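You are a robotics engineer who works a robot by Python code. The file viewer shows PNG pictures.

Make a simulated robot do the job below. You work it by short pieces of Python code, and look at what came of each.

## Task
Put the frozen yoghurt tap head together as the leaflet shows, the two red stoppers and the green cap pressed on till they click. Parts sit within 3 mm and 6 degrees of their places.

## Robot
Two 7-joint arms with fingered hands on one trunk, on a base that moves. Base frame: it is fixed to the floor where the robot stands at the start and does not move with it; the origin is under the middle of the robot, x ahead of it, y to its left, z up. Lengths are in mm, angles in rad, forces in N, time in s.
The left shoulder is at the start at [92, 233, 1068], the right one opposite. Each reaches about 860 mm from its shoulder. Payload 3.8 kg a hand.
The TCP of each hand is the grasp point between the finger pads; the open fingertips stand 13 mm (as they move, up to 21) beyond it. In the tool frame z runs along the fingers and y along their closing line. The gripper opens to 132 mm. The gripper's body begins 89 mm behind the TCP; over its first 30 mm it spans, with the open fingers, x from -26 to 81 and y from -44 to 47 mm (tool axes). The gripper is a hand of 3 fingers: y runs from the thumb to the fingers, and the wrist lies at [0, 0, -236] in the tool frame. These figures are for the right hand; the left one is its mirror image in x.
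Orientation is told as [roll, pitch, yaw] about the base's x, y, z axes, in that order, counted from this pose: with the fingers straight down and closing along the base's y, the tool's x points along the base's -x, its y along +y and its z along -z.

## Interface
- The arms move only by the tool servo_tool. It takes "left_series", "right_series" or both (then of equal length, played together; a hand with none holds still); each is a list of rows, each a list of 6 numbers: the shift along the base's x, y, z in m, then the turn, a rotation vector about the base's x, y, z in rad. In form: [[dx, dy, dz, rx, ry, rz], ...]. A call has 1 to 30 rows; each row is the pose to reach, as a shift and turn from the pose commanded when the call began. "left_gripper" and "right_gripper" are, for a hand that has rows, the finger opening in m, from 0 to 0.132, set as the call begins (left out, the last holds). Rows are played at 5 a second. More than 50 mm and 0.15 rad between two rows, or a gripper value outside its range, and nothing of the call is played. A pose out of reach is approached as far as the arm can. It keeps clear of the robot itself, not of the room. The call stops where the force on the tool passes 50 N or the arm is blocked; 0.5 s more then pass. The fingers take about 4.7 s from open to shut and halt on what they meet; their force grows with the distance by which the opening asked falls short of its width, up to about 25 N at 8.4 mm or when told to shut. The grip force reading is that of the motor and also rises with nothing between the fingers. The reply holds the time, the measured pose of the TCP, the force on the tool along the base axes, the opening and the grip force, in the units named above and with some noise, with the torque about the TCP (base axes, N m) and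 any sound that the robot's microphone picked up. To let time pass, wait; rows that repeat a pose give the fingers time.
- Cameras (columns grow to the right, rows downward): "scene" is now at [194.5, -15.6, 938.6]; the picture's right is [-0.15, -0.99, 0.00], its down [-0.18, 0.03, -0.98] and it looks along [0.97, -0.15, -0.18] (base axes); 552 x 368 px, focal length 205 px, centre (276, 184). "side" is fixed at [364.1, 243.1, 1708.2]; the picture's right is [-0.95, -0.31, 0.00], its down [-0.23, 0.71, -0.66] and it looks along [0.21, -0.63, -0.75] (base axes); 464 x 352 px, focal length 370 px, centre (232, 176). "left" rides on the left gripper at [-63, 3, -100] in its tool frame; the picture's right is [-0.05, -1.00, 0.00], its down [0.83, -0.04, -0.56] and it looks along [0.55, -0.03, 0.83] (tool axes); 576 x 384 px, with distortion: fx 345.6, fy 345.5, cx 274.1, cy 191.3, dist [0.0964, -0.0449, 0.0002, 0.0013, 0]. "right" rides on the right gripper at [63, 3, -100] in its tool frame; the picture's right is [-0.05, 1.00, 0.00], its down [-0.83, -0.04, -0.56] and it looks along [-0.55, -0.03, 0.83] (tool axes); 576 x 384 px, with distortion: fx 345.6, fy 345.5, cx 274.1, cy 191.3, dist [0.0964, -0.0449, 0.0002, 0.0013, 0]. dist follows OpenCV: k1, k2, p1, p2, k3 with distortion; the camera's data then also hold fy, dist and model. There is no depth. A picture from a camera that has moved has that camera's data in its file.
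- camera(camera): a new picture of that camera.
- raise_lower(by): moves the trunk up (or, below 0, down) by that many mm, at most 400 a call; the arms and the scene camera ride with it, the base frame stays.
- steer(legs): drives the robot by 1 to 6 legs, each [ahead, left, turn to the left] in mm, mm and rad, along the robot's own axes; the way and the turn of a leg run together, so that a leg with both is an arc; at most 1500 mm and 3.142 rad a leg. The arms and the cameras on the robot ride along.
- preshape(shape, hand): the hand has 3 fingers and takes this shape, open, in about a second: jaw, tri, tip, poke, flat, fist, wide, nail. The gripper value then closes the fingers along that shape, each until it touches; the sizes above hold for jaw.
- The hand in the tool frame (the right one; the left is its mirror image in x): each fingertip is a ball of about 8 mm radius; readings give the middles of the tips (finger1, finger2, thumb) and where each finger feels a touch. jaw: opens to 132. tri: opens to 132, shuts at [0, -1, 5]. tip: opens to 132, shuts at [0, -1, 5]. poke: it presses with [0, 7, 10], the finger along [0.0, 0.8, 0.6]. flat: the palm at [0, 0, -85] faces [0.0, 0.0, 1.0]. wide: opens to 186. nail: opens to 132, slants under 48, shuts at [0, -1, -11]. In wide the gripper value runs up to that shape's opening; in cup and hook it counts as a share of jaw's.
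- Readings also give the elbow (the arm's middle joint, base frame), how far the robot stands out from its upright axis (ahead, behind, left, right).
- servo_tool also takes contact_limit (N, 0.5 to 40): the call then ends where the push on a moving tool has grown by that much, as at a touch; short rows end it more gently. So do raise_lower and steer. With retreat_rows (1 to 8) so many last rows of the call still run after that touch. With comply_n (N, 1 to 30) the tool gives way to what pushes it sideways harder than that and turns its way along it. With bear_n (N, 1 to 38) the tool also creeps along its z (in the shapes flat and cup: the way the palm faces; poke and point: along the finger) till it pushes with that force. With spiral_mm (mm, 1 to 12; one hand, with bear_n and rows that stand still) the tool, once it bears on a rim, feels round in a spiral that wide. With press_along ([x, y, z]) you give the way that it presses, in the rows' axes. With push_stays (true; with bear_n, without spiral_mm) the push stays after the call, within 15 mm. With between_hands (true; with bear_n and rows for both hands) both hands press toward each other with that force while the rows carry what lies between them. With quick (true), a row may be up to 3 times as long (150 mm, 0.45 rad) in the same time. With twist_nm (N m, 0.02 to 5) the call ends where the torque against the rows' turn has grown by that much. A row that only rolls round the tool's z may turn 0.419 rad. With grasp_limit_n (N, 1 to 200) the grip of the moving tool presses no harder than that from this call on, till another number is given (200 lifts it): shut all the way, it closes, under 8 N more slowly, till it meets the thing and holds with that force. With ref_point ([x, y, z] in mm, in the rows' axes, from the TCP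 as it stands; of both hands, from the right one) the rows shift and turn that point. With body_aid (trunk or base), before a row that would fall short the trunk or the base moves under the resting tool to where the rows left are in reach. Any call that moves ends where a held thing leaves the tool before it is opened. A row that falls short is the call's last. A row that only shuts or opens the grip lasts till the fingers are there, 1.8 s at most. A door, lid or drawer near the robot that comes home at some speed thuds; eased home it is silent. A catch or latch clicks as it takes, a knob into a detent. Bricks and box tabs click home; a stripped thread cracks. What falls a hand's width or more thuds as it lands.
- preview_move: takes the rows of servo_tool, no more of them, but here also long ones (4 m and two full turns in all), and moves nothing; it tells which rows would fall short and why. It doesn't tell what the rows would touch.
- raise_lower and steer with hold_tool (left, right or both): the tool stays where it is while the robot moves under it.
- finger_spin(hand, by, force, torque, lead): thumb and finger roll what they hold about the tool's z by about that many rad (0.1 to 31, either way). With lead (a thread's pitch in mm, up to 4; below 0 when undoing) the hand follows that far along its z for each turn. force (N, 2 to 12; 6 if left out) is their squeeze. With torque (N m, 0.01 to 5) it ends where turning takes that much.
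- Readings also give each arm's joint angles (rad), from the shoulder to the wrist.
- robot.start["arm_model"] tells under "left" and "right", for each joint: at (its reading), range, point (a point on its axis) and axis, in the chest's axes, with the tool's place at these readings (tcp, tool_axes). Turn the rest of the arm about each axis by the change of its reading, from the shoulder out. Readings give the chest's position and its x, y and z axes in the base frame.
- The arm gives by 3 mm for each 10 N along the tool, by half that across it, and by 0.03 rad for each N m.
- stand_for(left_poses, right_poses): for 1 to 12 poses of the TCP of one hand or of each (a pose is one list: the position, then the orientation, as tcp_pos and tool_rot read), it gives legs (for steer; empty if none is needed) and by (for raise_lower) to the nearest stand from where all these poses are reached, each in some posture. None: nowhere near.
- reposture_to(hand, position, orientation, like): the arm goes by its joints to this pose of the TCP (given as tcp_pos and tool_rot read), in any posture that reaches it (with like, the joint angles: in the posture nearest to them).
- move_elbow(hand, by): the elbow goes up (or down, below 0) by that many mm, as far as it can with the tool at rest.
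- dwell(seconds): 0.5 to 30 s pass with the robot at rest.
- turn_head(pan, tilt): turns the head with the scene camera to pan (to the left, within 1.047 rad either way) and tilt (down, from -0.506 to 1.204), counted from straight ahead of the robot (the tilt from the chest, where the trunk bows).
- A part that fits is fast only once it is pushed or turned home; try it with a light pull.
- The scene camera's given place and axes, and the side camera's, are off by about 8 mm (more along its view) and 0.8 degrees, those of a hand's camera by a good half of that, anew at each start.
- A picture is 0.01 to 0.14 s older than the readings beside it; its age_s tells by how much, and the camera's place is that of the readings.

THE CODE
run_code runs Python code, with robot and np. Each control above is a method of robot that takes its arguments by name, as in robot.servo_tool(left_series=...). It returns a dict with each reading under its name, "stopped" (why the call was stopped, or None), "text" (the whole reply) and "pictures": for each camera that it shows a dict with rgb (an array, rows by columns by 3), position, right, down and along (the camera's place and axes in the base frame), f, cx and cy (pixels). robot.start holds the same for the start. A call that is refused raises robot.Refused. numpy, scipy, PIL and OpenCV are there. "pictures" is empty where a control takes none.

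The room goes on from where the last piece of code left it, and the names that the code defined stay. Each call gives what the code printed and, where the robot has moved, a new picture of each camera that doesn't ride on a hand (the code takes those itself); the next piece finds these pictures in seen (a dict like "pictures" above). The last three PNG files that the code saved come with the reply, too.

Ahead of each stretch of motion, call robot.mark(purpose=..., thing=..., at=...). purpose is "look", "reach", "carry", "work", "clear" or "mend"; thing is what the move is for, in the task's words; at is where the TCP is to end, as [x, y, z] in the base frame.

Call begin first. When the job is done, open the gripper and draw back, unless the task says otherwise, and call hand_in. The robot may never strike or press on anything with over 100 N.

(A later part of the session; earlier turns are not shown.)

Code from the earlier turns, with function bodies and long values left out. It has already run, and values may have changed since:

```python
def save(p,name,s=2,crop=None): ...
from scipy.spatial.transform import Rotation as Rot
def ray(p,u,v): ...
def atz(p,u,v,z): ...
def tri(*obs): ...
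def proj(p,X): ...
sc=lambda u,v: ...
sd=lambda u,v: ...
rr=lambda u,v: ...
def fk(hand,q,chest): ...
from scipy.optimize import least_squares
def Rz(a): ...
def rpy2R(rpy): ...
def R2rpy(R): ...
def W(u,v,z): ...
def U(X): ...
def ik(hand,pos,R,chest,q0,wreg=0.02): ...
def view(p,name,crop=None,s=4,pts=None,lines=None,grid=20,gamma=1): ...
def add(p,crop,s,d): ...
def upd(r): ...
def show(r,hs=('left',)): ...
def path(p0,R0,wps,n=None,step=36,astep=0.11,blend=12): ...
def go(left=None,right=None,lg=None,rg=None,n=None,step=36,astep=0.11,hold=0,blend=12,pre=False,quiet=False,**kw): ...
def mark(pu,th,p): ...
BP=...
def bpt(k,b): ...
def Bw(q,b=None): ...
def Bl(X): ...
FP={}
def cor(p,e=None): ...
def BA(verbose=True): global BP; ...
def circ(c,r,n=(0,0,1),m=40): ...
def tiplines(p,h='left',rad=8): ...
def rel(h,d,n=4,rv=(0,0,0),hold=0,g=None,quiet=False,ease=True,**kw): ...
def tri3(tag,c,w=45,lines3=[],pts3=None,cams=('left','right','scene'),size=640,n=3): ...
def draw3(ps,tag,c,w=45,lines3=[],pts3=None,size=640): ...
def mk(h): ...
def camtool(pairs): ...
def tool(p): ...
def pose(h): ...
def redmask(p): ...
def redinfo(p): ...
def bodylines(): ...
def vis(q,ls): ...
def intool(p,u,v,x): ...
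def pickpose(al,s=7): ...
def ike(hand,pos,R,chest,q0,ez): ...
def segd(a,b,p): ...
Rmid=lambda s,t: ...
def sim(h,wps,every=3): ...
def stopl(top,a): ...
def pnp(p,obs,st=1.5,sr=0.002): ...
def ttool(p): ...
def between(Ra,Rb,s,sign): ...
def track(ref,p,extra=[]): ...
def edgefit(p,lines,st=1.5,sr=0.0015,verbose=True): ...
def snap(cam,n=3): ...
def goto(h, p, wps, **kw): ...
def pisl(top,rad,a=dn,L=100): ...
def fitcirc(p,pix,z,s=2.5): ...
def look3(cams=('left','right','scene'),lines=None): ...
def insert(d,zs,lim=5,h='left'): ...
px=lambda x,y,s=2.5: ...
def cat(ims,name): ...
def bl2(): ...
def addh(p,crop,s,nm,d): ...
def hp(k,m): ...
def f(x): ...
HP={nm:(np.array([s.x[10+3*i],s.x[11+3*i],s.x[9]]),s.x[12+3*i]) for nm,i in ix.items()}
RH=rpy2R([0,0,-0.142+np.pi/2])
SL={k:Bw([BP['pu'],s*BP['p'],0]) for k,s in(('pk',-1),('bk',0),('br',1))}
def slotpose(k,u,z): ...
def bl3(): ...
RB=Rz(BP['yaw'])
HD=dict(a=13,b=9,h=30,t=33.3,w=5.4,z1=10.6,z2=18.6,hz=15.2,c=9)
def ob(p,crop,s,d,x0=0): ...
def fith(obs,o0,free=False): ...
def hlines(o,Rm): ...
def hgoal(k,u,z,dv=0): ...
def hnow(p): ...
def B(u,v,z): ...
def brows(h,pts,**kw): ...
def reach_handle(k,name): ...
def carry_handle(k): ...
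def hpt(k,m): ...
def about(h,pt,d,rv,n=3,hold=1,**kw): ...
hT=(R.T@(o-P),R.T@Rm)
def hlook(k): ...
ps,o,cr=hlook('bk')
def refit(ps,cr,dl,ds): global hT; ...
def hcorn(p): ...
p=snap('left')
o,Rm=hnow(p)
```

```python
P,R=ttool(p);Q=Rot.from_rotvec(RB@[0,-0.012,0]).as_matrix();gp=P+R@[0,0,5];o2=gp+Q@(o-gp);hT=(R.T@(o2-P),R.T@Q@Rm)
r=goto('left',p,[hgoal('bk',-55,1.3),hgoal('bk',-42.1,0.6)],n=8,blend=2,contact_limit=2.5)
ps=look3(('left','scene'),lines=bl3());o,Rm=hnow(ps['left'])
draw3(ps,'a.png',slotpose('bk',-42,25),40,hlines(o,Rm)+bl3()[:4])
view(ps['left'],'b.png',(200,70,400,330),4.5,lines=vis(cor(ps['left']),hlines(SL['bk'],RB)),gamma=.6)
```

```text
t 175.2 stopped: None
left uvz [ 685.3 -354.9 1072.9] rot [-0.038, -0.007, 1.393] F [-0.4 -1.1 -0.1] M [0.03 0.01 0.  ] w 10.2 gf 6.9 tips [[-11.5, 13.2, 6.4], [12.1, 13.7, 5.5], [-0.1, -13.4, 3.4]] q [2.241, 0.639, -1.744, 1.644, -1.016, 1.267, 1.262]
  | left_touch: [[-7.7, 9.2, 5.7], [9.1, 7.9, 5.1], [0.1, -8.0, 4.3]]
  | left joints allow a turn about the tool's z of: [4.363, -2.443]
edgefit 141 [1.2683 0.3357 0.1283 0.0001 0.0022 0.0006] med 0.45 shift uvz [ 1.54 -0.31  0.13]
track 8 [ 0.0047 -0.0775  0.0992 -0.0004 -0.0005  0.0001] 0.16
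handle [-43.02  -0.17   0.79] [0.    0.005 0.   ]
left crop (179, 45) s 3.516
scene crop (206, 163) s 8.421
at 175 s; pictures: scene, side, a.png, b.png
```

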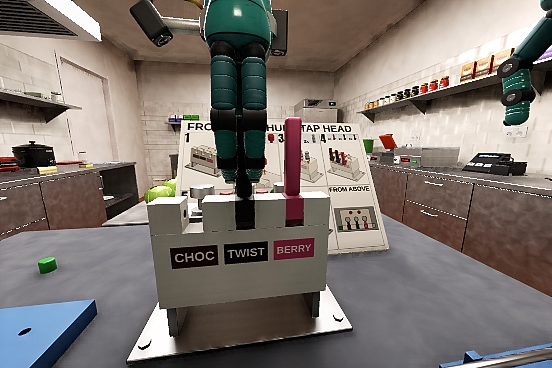

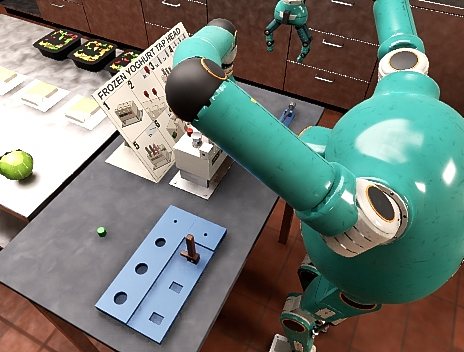

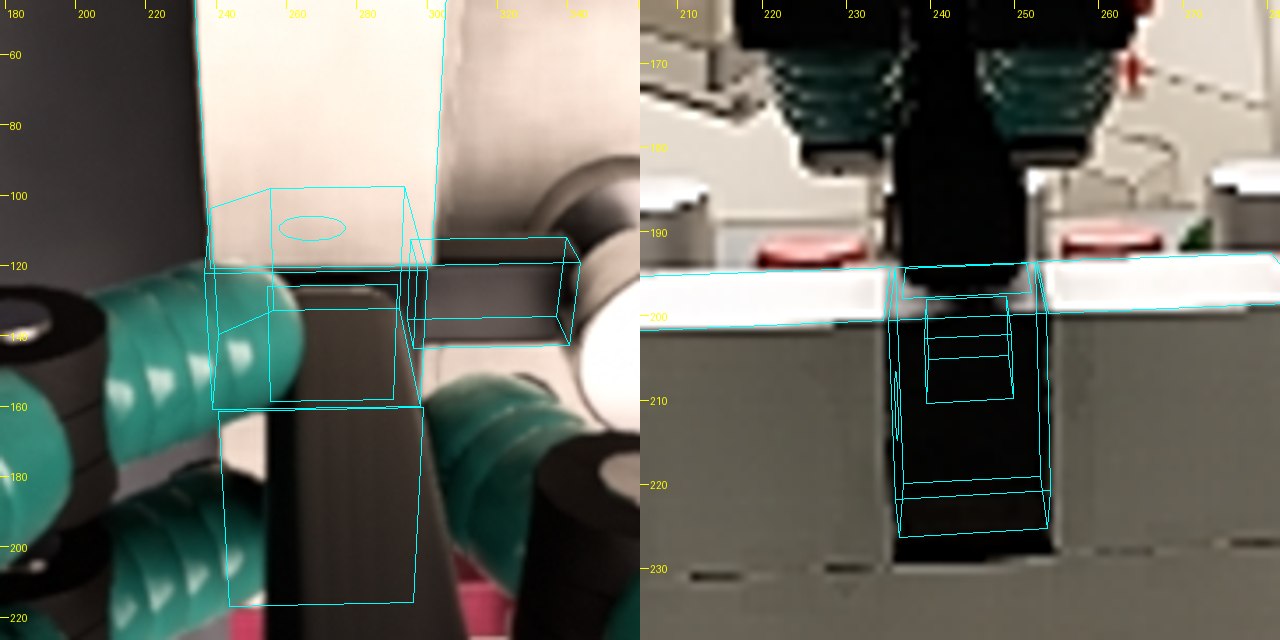

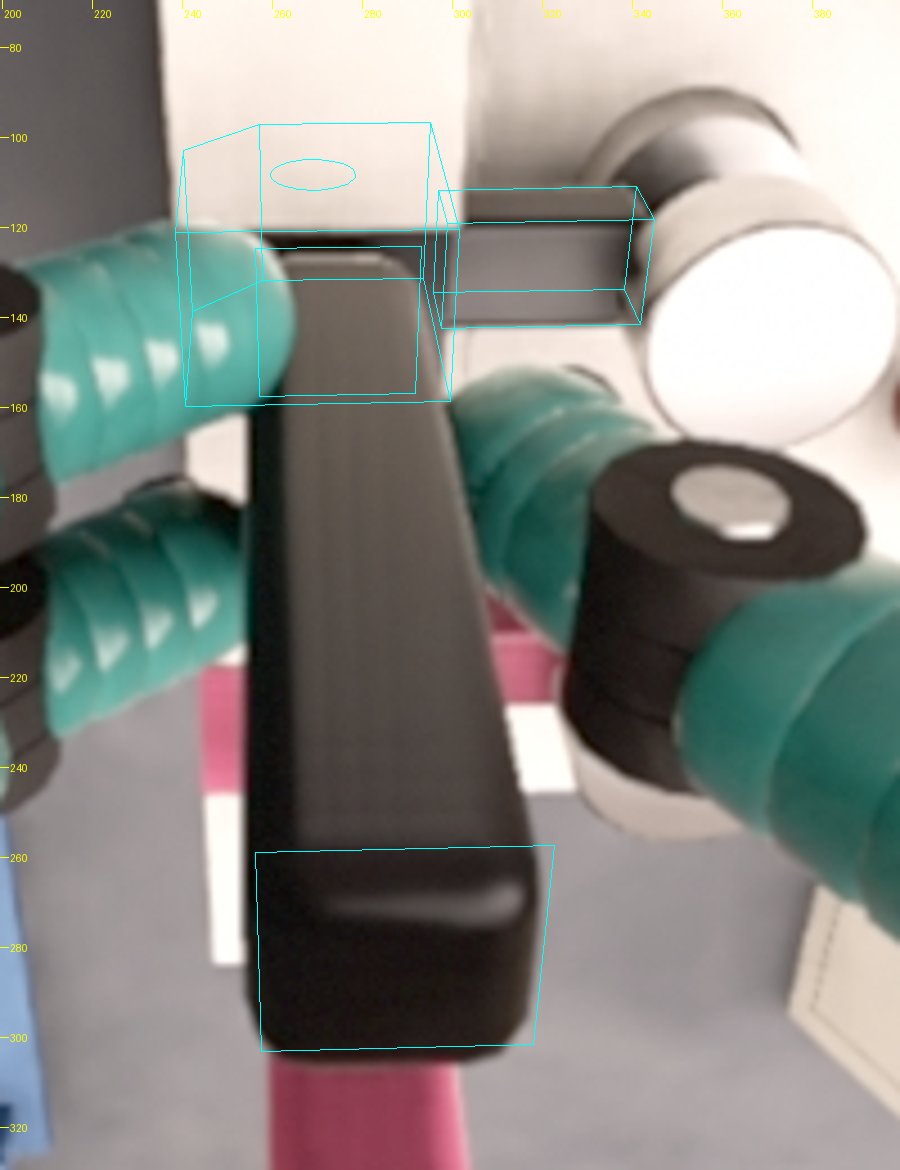

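```python
r=brows('left',[(0.7,0,-.1),(1.4,0,-.4),(1.4,0,-.4)])
p=snap('left');edgefit(p,bl3());o,Rm=hnow(p)
if Bl(o)[0]>-42.4:
    P,R=pose('left');mark('clear','black handle',P+B(0,40,30))
    r=rel('left',[0,0,0],n=1,g=28,hold=2,quiet=True)
    p=snap('left');edgefit(p,bl3())
view(p,'b.png',(200,70,400,330),4.5,lines=vis(cor(p),hlines(SL['bk'],RB)[7:]),gamma=.6)
```

```text
t 175.9 stopped: None
left uvz [ 686.6 -355.  1072.6] rot [-0.038, -0.007, 1.393] F [-0.2 -0.2 -0.1] M [-0.02  0.04  0.  ] w 10.3 gf 7.3 tips [[-11.5, 13.2, 6.4], [12.1, 13.7, 5.5], [-0.1, -13.4, 3.4]] q [2.238, 0.637, -1.745, 1.639, -1.016, 1.267, 1.257]
  | left_touch: [[-7.1, 8.9, 5.9], [9.7, 7.9, 5.5], [-0.4, -7.9, 4.3]]
  | left joints allow a turn about the tool's z of: [4.363, -2.443]
edgefit 138 [ 0.1106 -0.3823 -0.6927  0.0002  0.0006  0.0006] med 0.42 shift uvz [0.15 0.72 0.36]
handle [-41.54  -0.32   0.24] [0.002 0.004 0.001]
edgefit 146 [ 0.152  -0.4455 -0.7125  0.0001  0.0006  0.0004] med 0.26 shift uvz [0.2  0.78 0.35]
at 178 s; pictures: scene, side, b.png
```

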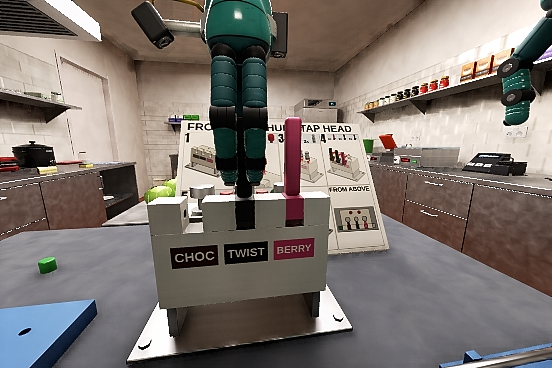

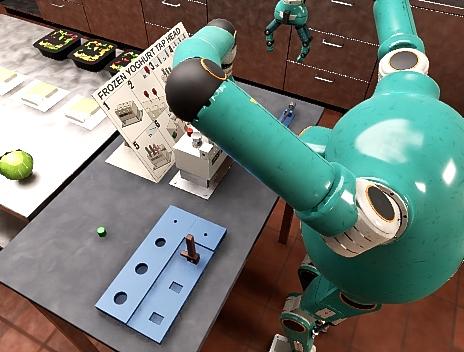

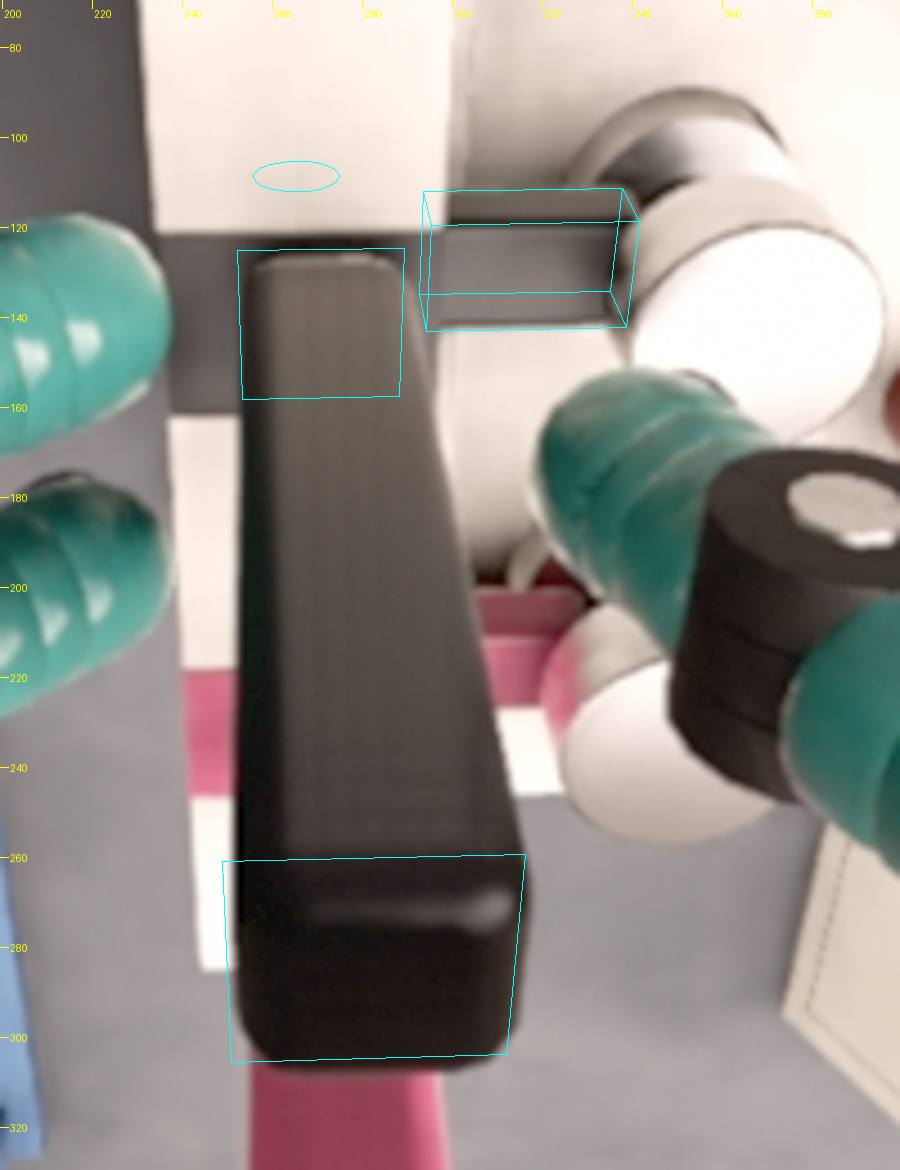

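```python
print(hT); print(HD); print(RH); print(RB); print(HP); print(SL)
print(pose('left'),pose('right'))
```

```text
(array([ 1.41169893,  4.39721552, 60.62327957]), array([[-0.03709311, -0.99929354, -0.00604364],
       [-0.9984608 ,  0.03731039, -0.04103606],
       [ 0.04123256,  0.00451218, -0.99913939]]))
{'a': 13.010967044137141, 'b': 8.958373691343468, 'h': 29.3, 't': 33.41181221117308, 'w': 5.6601942221614765, 'z1': 10.90569730032772, 'z2': 19.673985949915558, 'hz': 14.960413778479854, 'c': 7.728876943546068}
[[-0.14152327 -0.98993493  0.        ]
 [-0.98993493  0.14152327  0.        ]
 [ 0.          0.         -1.        ]]
[[ 0.99011422  0.14026345  0.        ]
 [-0.14026345  0.99011422 -0.        ]
 [-0.          0.          1.        ]]
{'br': (array([ 583.57348131, -145.12213539,  895.31223006]), -0.14208374675432553), 'pk': (array([595.00124078, -66.37679075, 895.31223006]), -0.14321825288773002), 'bk': (array([606.47086539,  12.90167126, 895.31223006]), -0.14287586830144902)}
{'pk': array([ 616.34399009, -502.93086173, 1010.79613358]), 'bk': array([ 623.33859086, -453.55624819, 1010.79613358]), 'br': array([ 630.33319162, -404.18163465, 1010.79613358])}
(array([ 626.06889647, -454.16792464, 1071.10654603]), array([[-0.17641571, -0.98362664,  0.03682556],
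       [-0.98428639,  0.17657592,  0.00111875],
       [-0.00760294, -0.03604953, -0.99932108]])) (array([ 519.71774598, -743.64722372, 1129.32909657]), array([[-0.14759888, -0.98904682,  0.00098346],
       [-0.98903355,  0.147602  ,  0.00512699],
       [-0.00521599, -0.00021594, -0.99998637]]))
at 178 s; pictures: none, as the robot has not moved
```

```python
print(BP);print({k:U(v).round(1) for k,v in FP.items()})
```

```text
{'x': 665.0695220165265, 'y': -459.46801503485676, 'z': 1010.7961335787173, 'yaw': -0.14072749074821528, 'uF': -55.09730095264867, 'uB': -29.441451351788096, 'hl': 29.964229241487594, 'hw': 87.69219164703088, 'p': 49.867593705828774, 'sw': 9.425118230742962, 'ub': 52.545038399926604, 'hb': 79.39666902433497, 'su': 36.781132459380686, 'sv': 24.947630964242165, 'pu': -42.147593082863295, 'pz': 15.44687627355686, 'q0': -64.74736358264902, 'q1': 64.21825700451372, 'qw': 118.822483161476, 'qz': -124.80581893424618}
{'st1': array([ 604. , -126.5,  918.5]), 'st2': array([ 693.7, -125.5,  918.4]), 'trBR': array([ 734. , -164.9,  903.1]), 'trFI': array([563.4, -96.3, 902.4]), 'trFR': array([ 564.2, -166.1,  902.4]), 'trI': array([648.4, -95.6, 902.9]), 'trMR': array([ 649.3, -165.6,  901.8]), 'cap': array([851.6, -16.9, 900.4]), 'haBk': array([598. , 103.5, 996.4]), 'haBr': array([600.7, -56.4, 995.4]), 'haPk': array([598.9,  23.4, 996.4]), 'piB': array([693.8, -55.6, 991.2]), 'piBs': array([697.2, -55.2, 962.4]), 'piL': array([693.3, 104.6, 990.9]), 'piM': array([694.7,  25. , 990.5]), 'piMs': array([695.4,  25.1, 963.1]), 'trBL': array([734.1, 146.6, 901.6]), 'trFL': array([563.1, 144.7, 893.6])}
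at 178 s; pictures: none, as the robot has not moved
```

```python
p=reach_handle('br','brown handle')
```

```text
t 180.9 stopped: None
left uvz [603.9 -55.2 948.1] rot [-0.005, 0.003, 1.433] F [-0.8 -0.2  0.2] M [-0.04 -0.02 -0.02] w 28.6 gf 0.0 tips [[-11.9, 22.5, 4.7], [11.8, 22.0, 5.5], [0.1, -22.9, 3.6]] q [2.004, 1.513, -2.046, 2.299, -1.468, 1.094, 1.063]
  | left joints allow a turn about the tool's z of: [4.014, -1.92]
[0.03596691 2.94750733 4.01204885] [ 0.04567018  4.87481512 60.40509266]
at 181 s; pictures: scene, side, a.png
```

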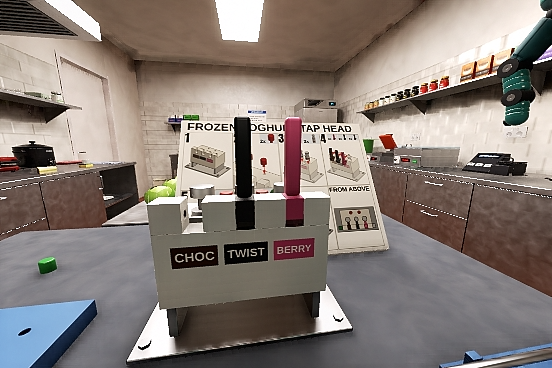

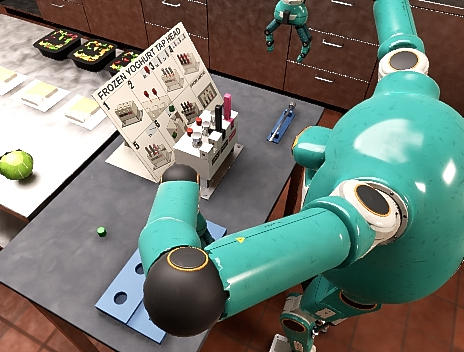

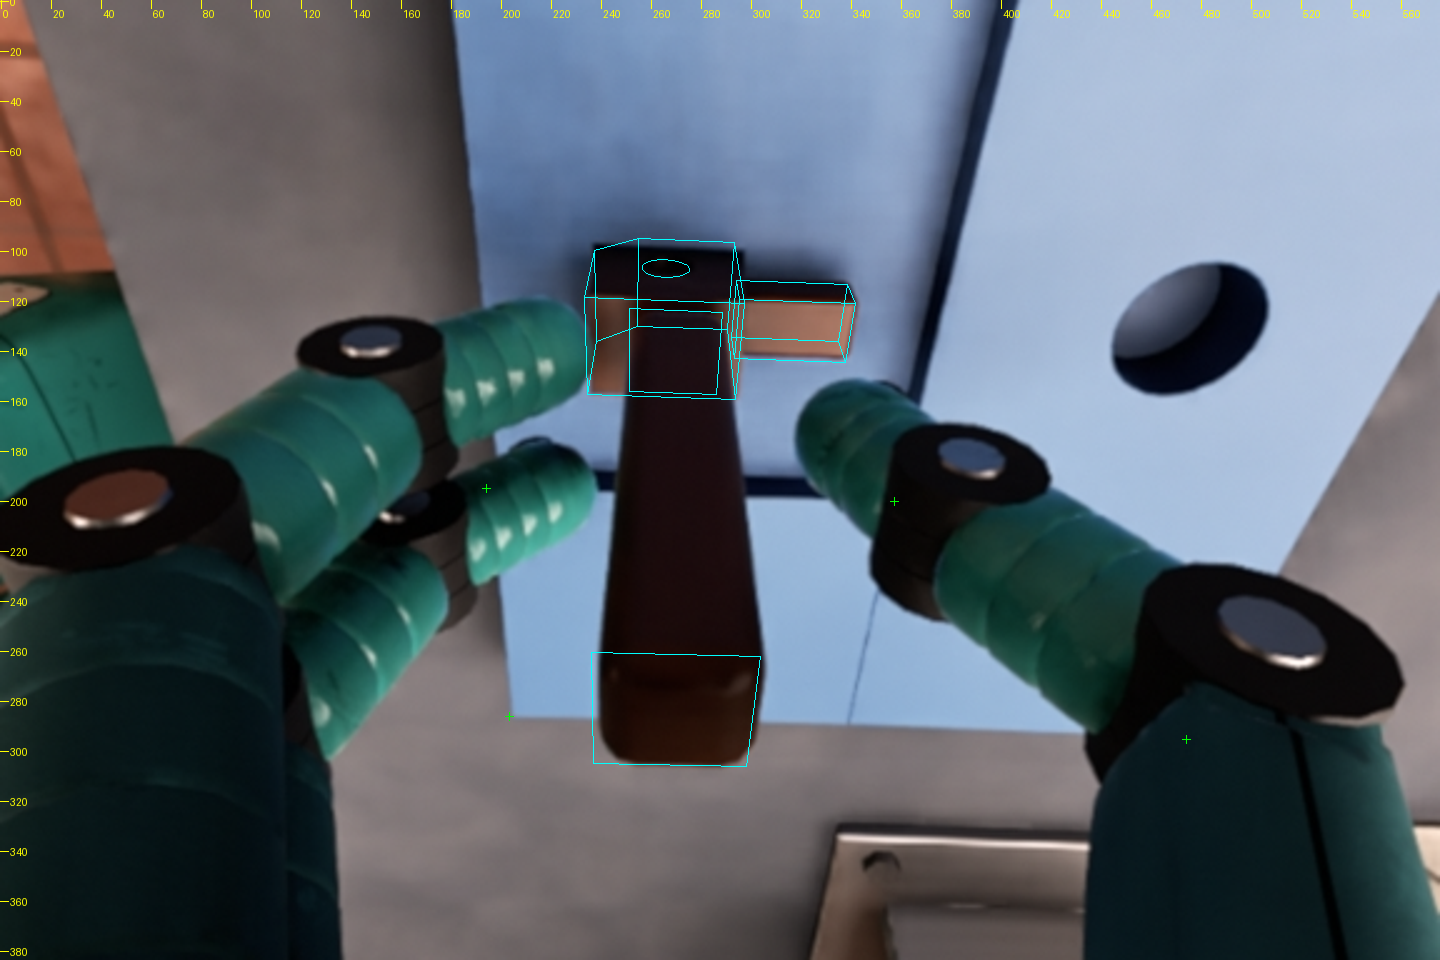

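```python
P,R=pose('left');d=R@np.array([0.0,2.0,-0.6])
rel('left',d,n=1,g=0,hold=6,grasp_limit_n=7)
mark('carry','brown handle',slotpose('br',-42,61))
rel('left',[0,0,5],n=2,hold=0)
p=snap('left');q=cor(p);P,R=tool(p)
hT=(np.array([0,2.2,60.5]),RH.T@RB)
view(p,'a.png',(160,60,400,320),4.5,gamma=.6,lines=vis(q,hlines(P+R@hT[0],R@hT[1])))
```

```text
t 182.5 stopped: None
left uvz [599.8 -55.4 947.4] rot [-0.003, 0.003, 1.433] F [ 0.7 -0.3  0.1] M [ 0.   -0.01 -0.04] w 11.0 gf 6.9 tips [[-12.1, 13.6, 5.2], [12.5, 13.9, 6.1], [-0.4, -13.9, 4.5]] q [2.004, 1.518, -2.046, 2.306, -1.47, 1.096, 1.066]
  | left_mean force: [0.0, 0.15, 0.24]
  | left_touch: [[-7.6, 9.4, 4.5], [9.1, 8.9, 5.0], [0.0, -6.1, 3.6]]
  | right_mean force: [0.1, -0.2, 0.15]
  | left joints allow a turn about the tool's z of: [4.014, -1.92]
t 183.3 stopped: None
left uvz [600.8 -55.  954.9] rot [-0.003, 0.002, 1.433] F [ 0.5  0.3 -0.7] M [-0.02 -0.02  0.  ] w 10.8 gf 7.2 tips [[-12.1, 13.6, 5.2], [12.5, 13.9, 6.1], [-0.1, -12.3, 3.9]] q [2.016, 1.527, -2.037, 2.306, -1.454, 1.112, 1.059]
  | left_touch: [[-6.6, 10.5, 5.1], [9.6, 9.2, 6.3], [1.2, -6.7, 3.9]]
  | left joints allow a turn about the tool's z of: [4.014, -1.92]
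at 183 s; pictures: scene, side, a.png
```

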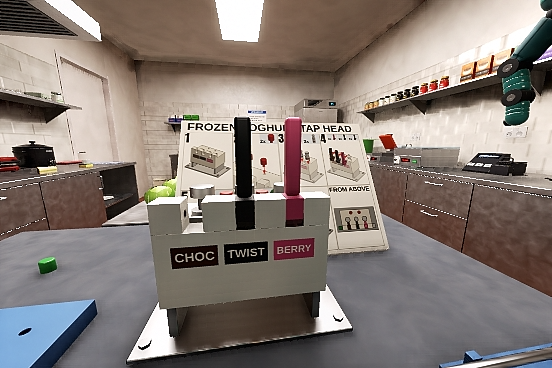

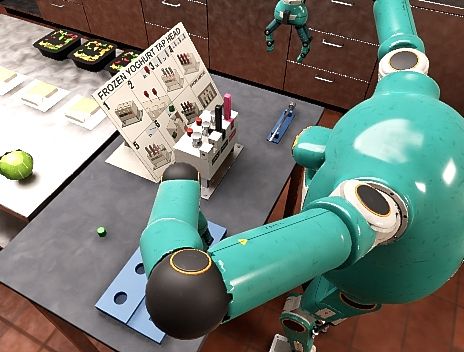

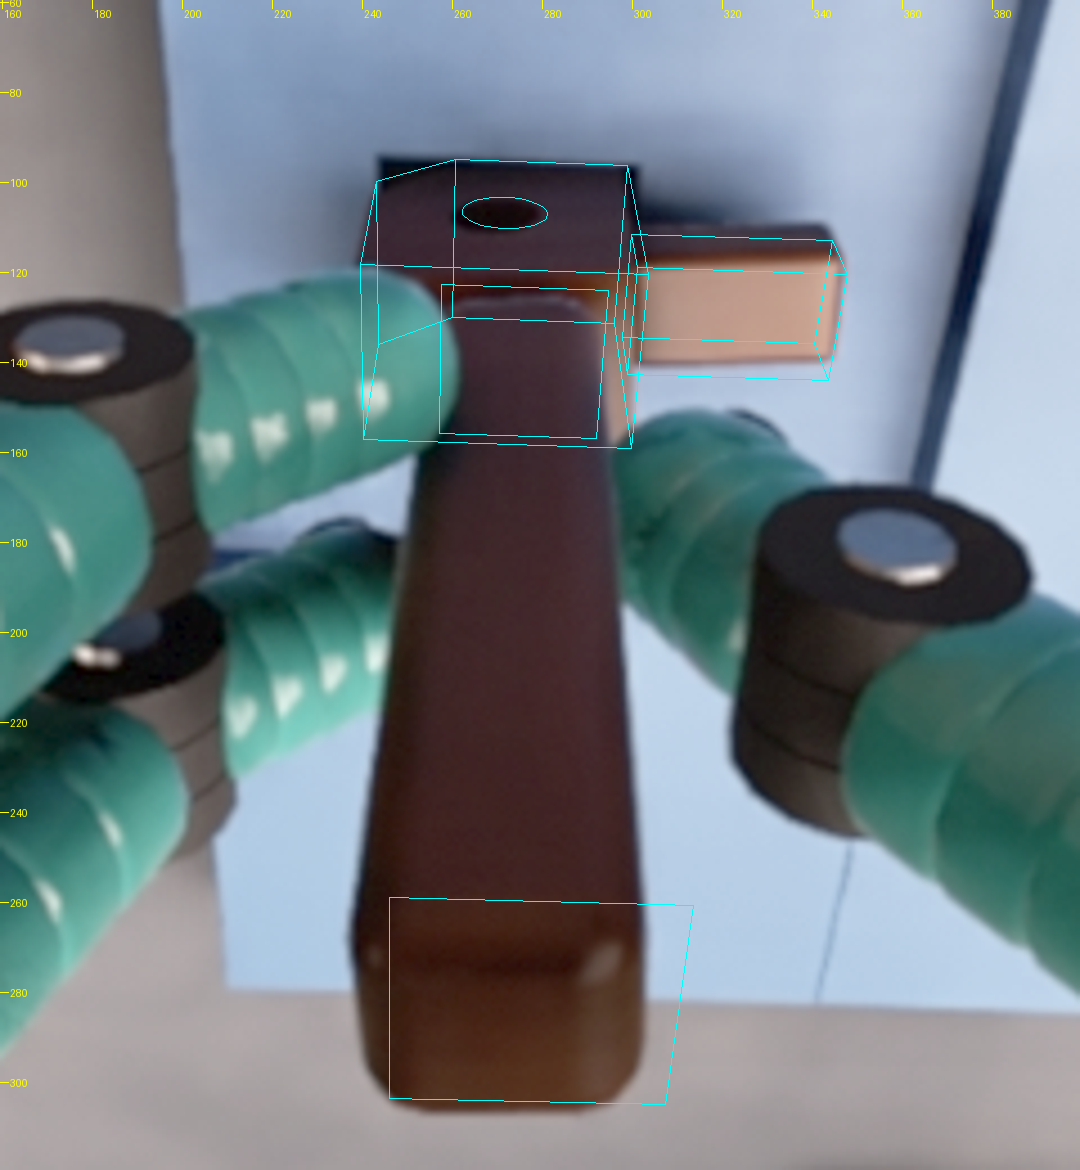

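```python
ps,o=carry_handle('br')
```

```text
t 187.1 stopped: None
left uvz [ 651.5 -305.5 1071.9] rot [0.0, 0.004, 1.44] F [-1.6 -0.9 -0.9] M [-0.05  0.04  0.02] w 8.9 gf 6.6 tips [[-12.4, 10.6, 3.9], [12.5, 13.9, 6.1], [-0.1, -12.3, 3.9]] q [2.264, 0.81, -1.77, 1.859, -1.0, 1.234, 1.325]
  | left_touch: [[-5.1, 9.1, 5.0], [9.9, 8.2, 6.7], [2.3, -6.5, 2.8]]
  | left joints allow a turn about the tool's z of: [4.538, -2.269]
edgefit 163 [-0.2112 -0.0109 -0.0638 -0.0002  0.0005 -0.0017] med 0.24 shift uvz [-0.16  0.02  0.06]
track 5 [-0.0913  0.0634  0.1609 -0.0002 -0.0004  0.    ] 0.11
handle [-76.44  49.99   1.47] [-0.005 -0.001  0.011]
(154, 194, 214, 254)
left crop (218, 54) s 5.128
scene crop (149, 174) s 10.256
at 187 s; pictures: scene, side, a.png, b.png, c.png
```

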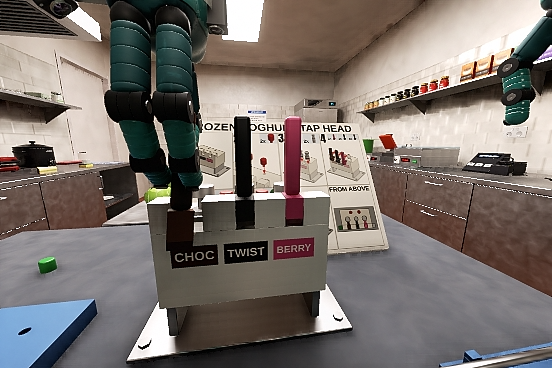

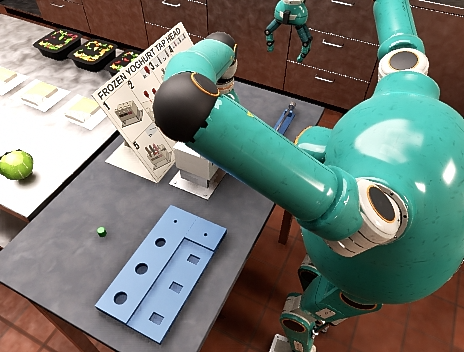

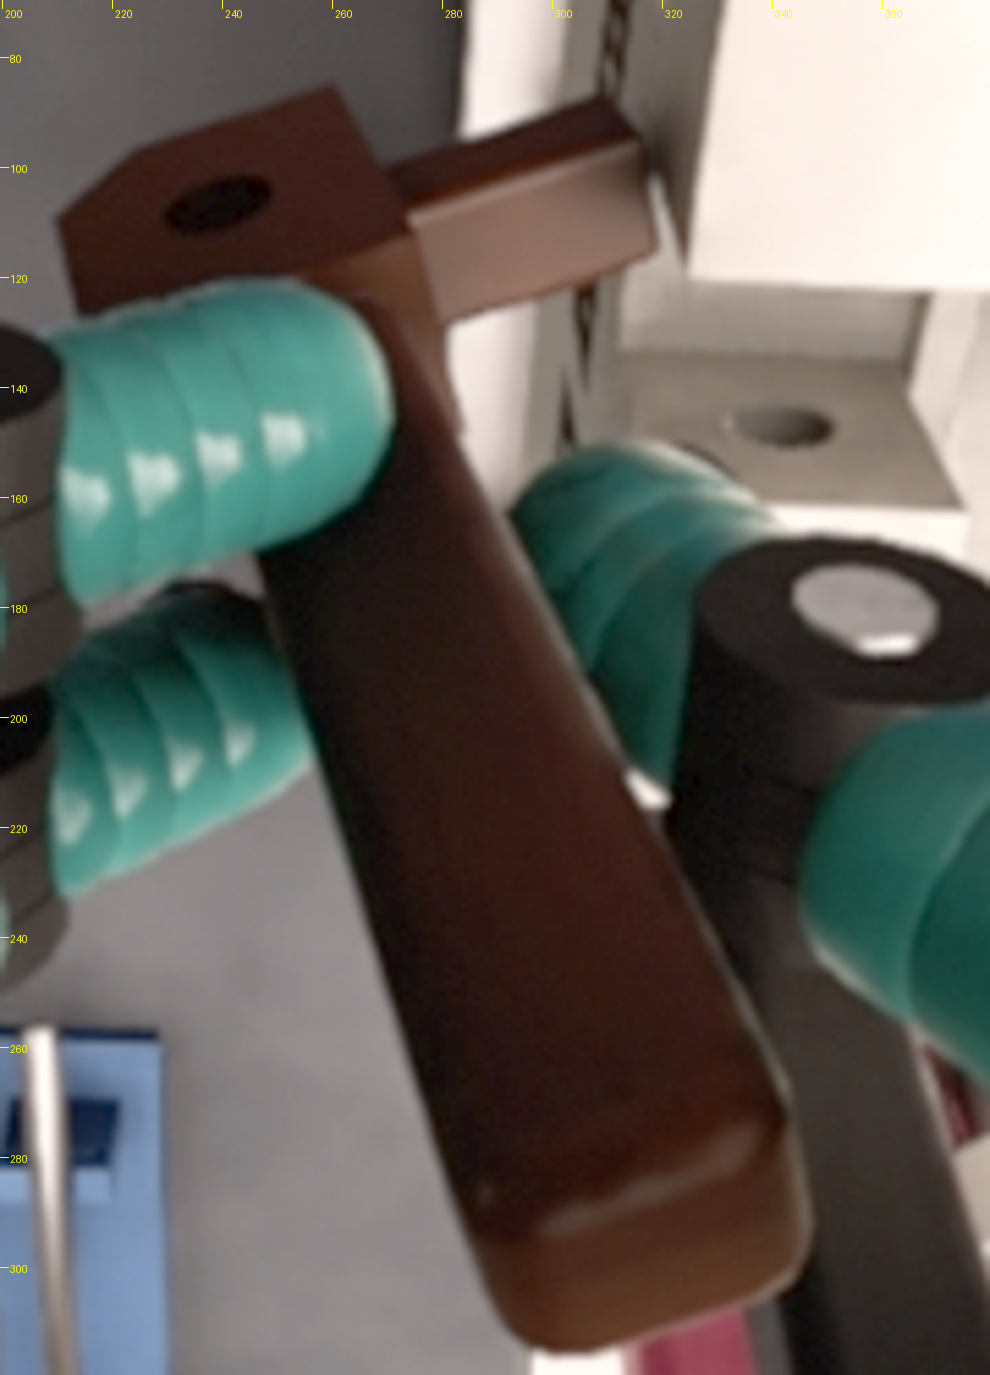

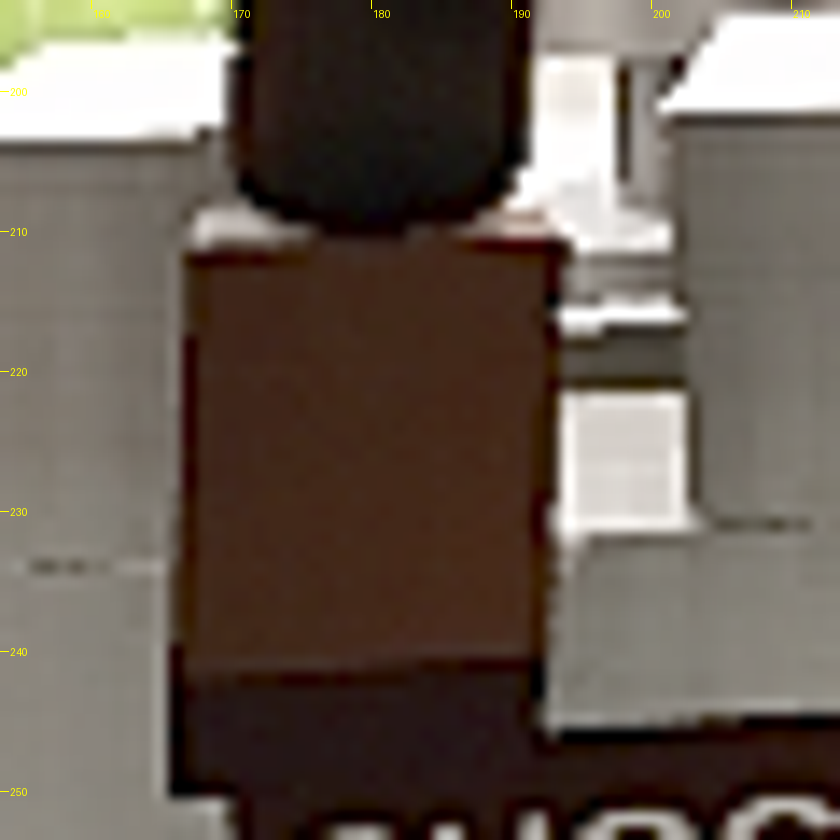

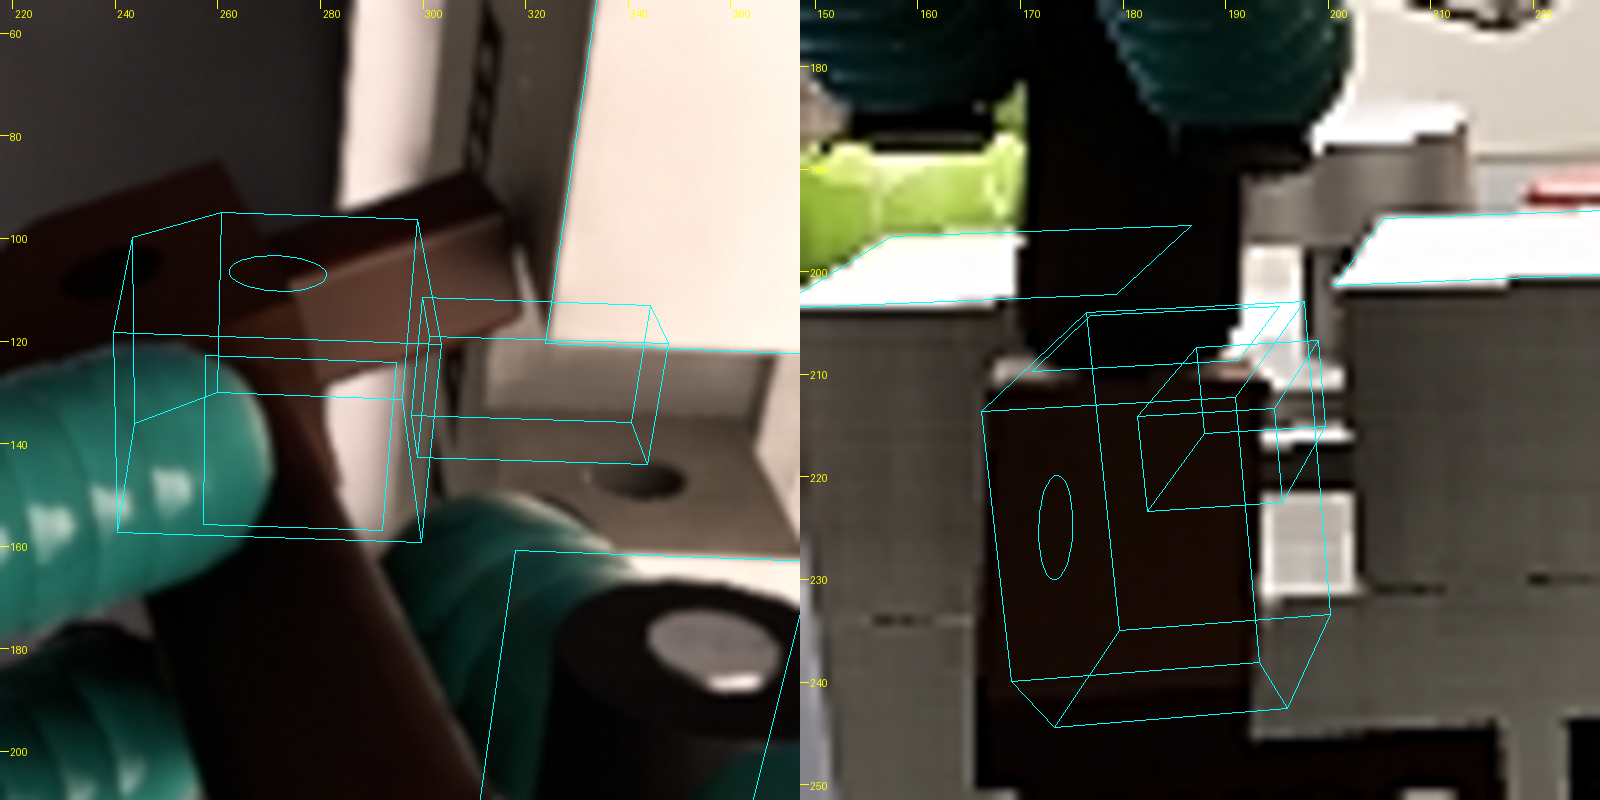

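```python
cr=(154,194,214,254)
def fith(obs,o0,free=False,sr=1.):
    def f(x):
        Rm=RB@Rot.from_rotvec(x[3:6]).as_matrix()
        return np.r_[np.concatenate([proj(q,Bw(x[:3])+Rm@hpt(k,HD))[0]-o for q,k,o in obs])/.4,x[3:6]/sr]
    s=least_squares(f,np.r_[Bl(o0),np.zeros(3)],x_scale='jac');s=least_squares(f,s.x,x_scale='jac',loss='soft_l1')
    print('pos',s.x[:3].round(2),'rot',s.x[3:6].round(4),'res',(s.fun[:2*len(obs)]*.4).round(1))
    return Bw(s.x[:3]),RB@Rot.from_rotvec(s.x[3:6]).as_matrix()
o,Rm=refit(ps,cr,dict(bBL=(332,85),cBL=(135,152),cTL=(55,217),hL=(219,203),tBL=(415,232),oTL=(641,137),oTR=(659,248),top=(690,1327)),dict(tFL=(187,252),cBL=(170,797),cTL=(175,683),cTR=(543,662)))
print(hT)
draw3(ps,'c.png',slotpose('br',-70,40),55,hlines(o,Rm)+bl3()[:4],size=800)
```

```text
pos [-91.97  51.69   3.03] rot [0.1169 0.2384 0.2902] res [ 0.1 -1.  -1.3 -0.7 -0.7  0.2 -0.1  0.8  1.   0.9  0.3 -0.6  0.3  1.7 -0.2 -0.6  1.2 -0.1 -0.3  0.1 -0.3 -0.2  0.6 -0.1]
{'tBL': [-74.98, 61.73, 29.83], 'tBR': [-70.16, 44.68, 27.18], 'bBL': [-82.28, 64.07, 1.55], 'bBR': [-77.46, 47.02, -1.11]}
(array([-1.83827637, 17.71686699, 58.91062841]), array([[-0.28863272, -0.95348011,  0.08698752],
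       [-0.93290621,  0.25963806, -0.24954774],
       [ 0.21535353, -0.15317884, -0.96444756]]))
left crop (150, 15) s 2.941
scene crop (120, 131) s 6.25
at 187 s; pictures: c.png
```

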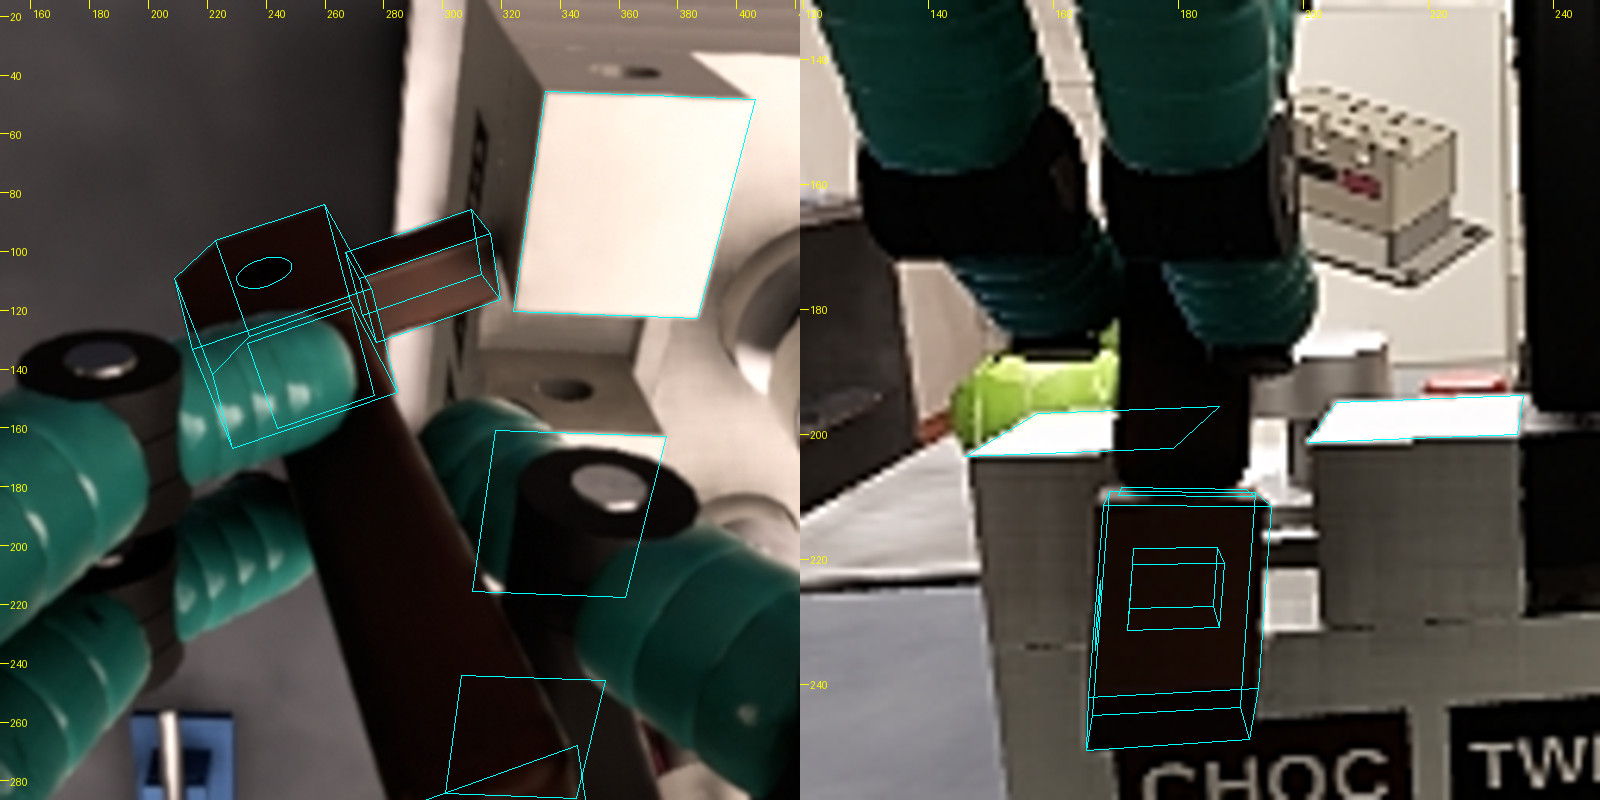

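```python
mark('mend','brown handle',pose('left')[0]+B(-12,0,0))
brows('left',[(-2,0,0),(-6,0,0),(-10,0,0),(-12,0,0),(-12,0,0)])
ps,o,cr=hlook('br')
```

```text
t 188.1 stopped: None
left uvz [ 638.7 -307.4 1073.6] rot [-0.003, 0.004, 1.439] F [-0.6  0.5  0.1] M [0.04 0.01 0.02] w 9.4 gf 7.2 tips [[-12.4, 10.6, 3.9], [12.5, 13.9, 6.1], [0.3, -12.0, 4.0]] q [2.278, 0.817, -1.765, 1.904, -1.002, 1.22, 1.363]
  | left_touch: [[-4.7, 8.1, 5.1], [9.9, 9.2, 6.4], [1.5, -6.7, 2.1]]
  | left joints allow a turn about the tool's z of: [4.538, -2.269]
edgefit 178 [-1.4017 -1.0674  1.6078 -0.0004  0.0012 -0.0019] med 0.19 shift uvz [-1.24 -0.14 -1.91]
track 5 [-0.0774  0.0528  0.0843 -0.0002 -0.0005  0.    ] 0.13
handle [-104.15   50.68    3.36] [0.119 0.235 0.291]
(155, 192, 215, 252)
at 188 s; pictures: scene, side, a.png, b.png
```

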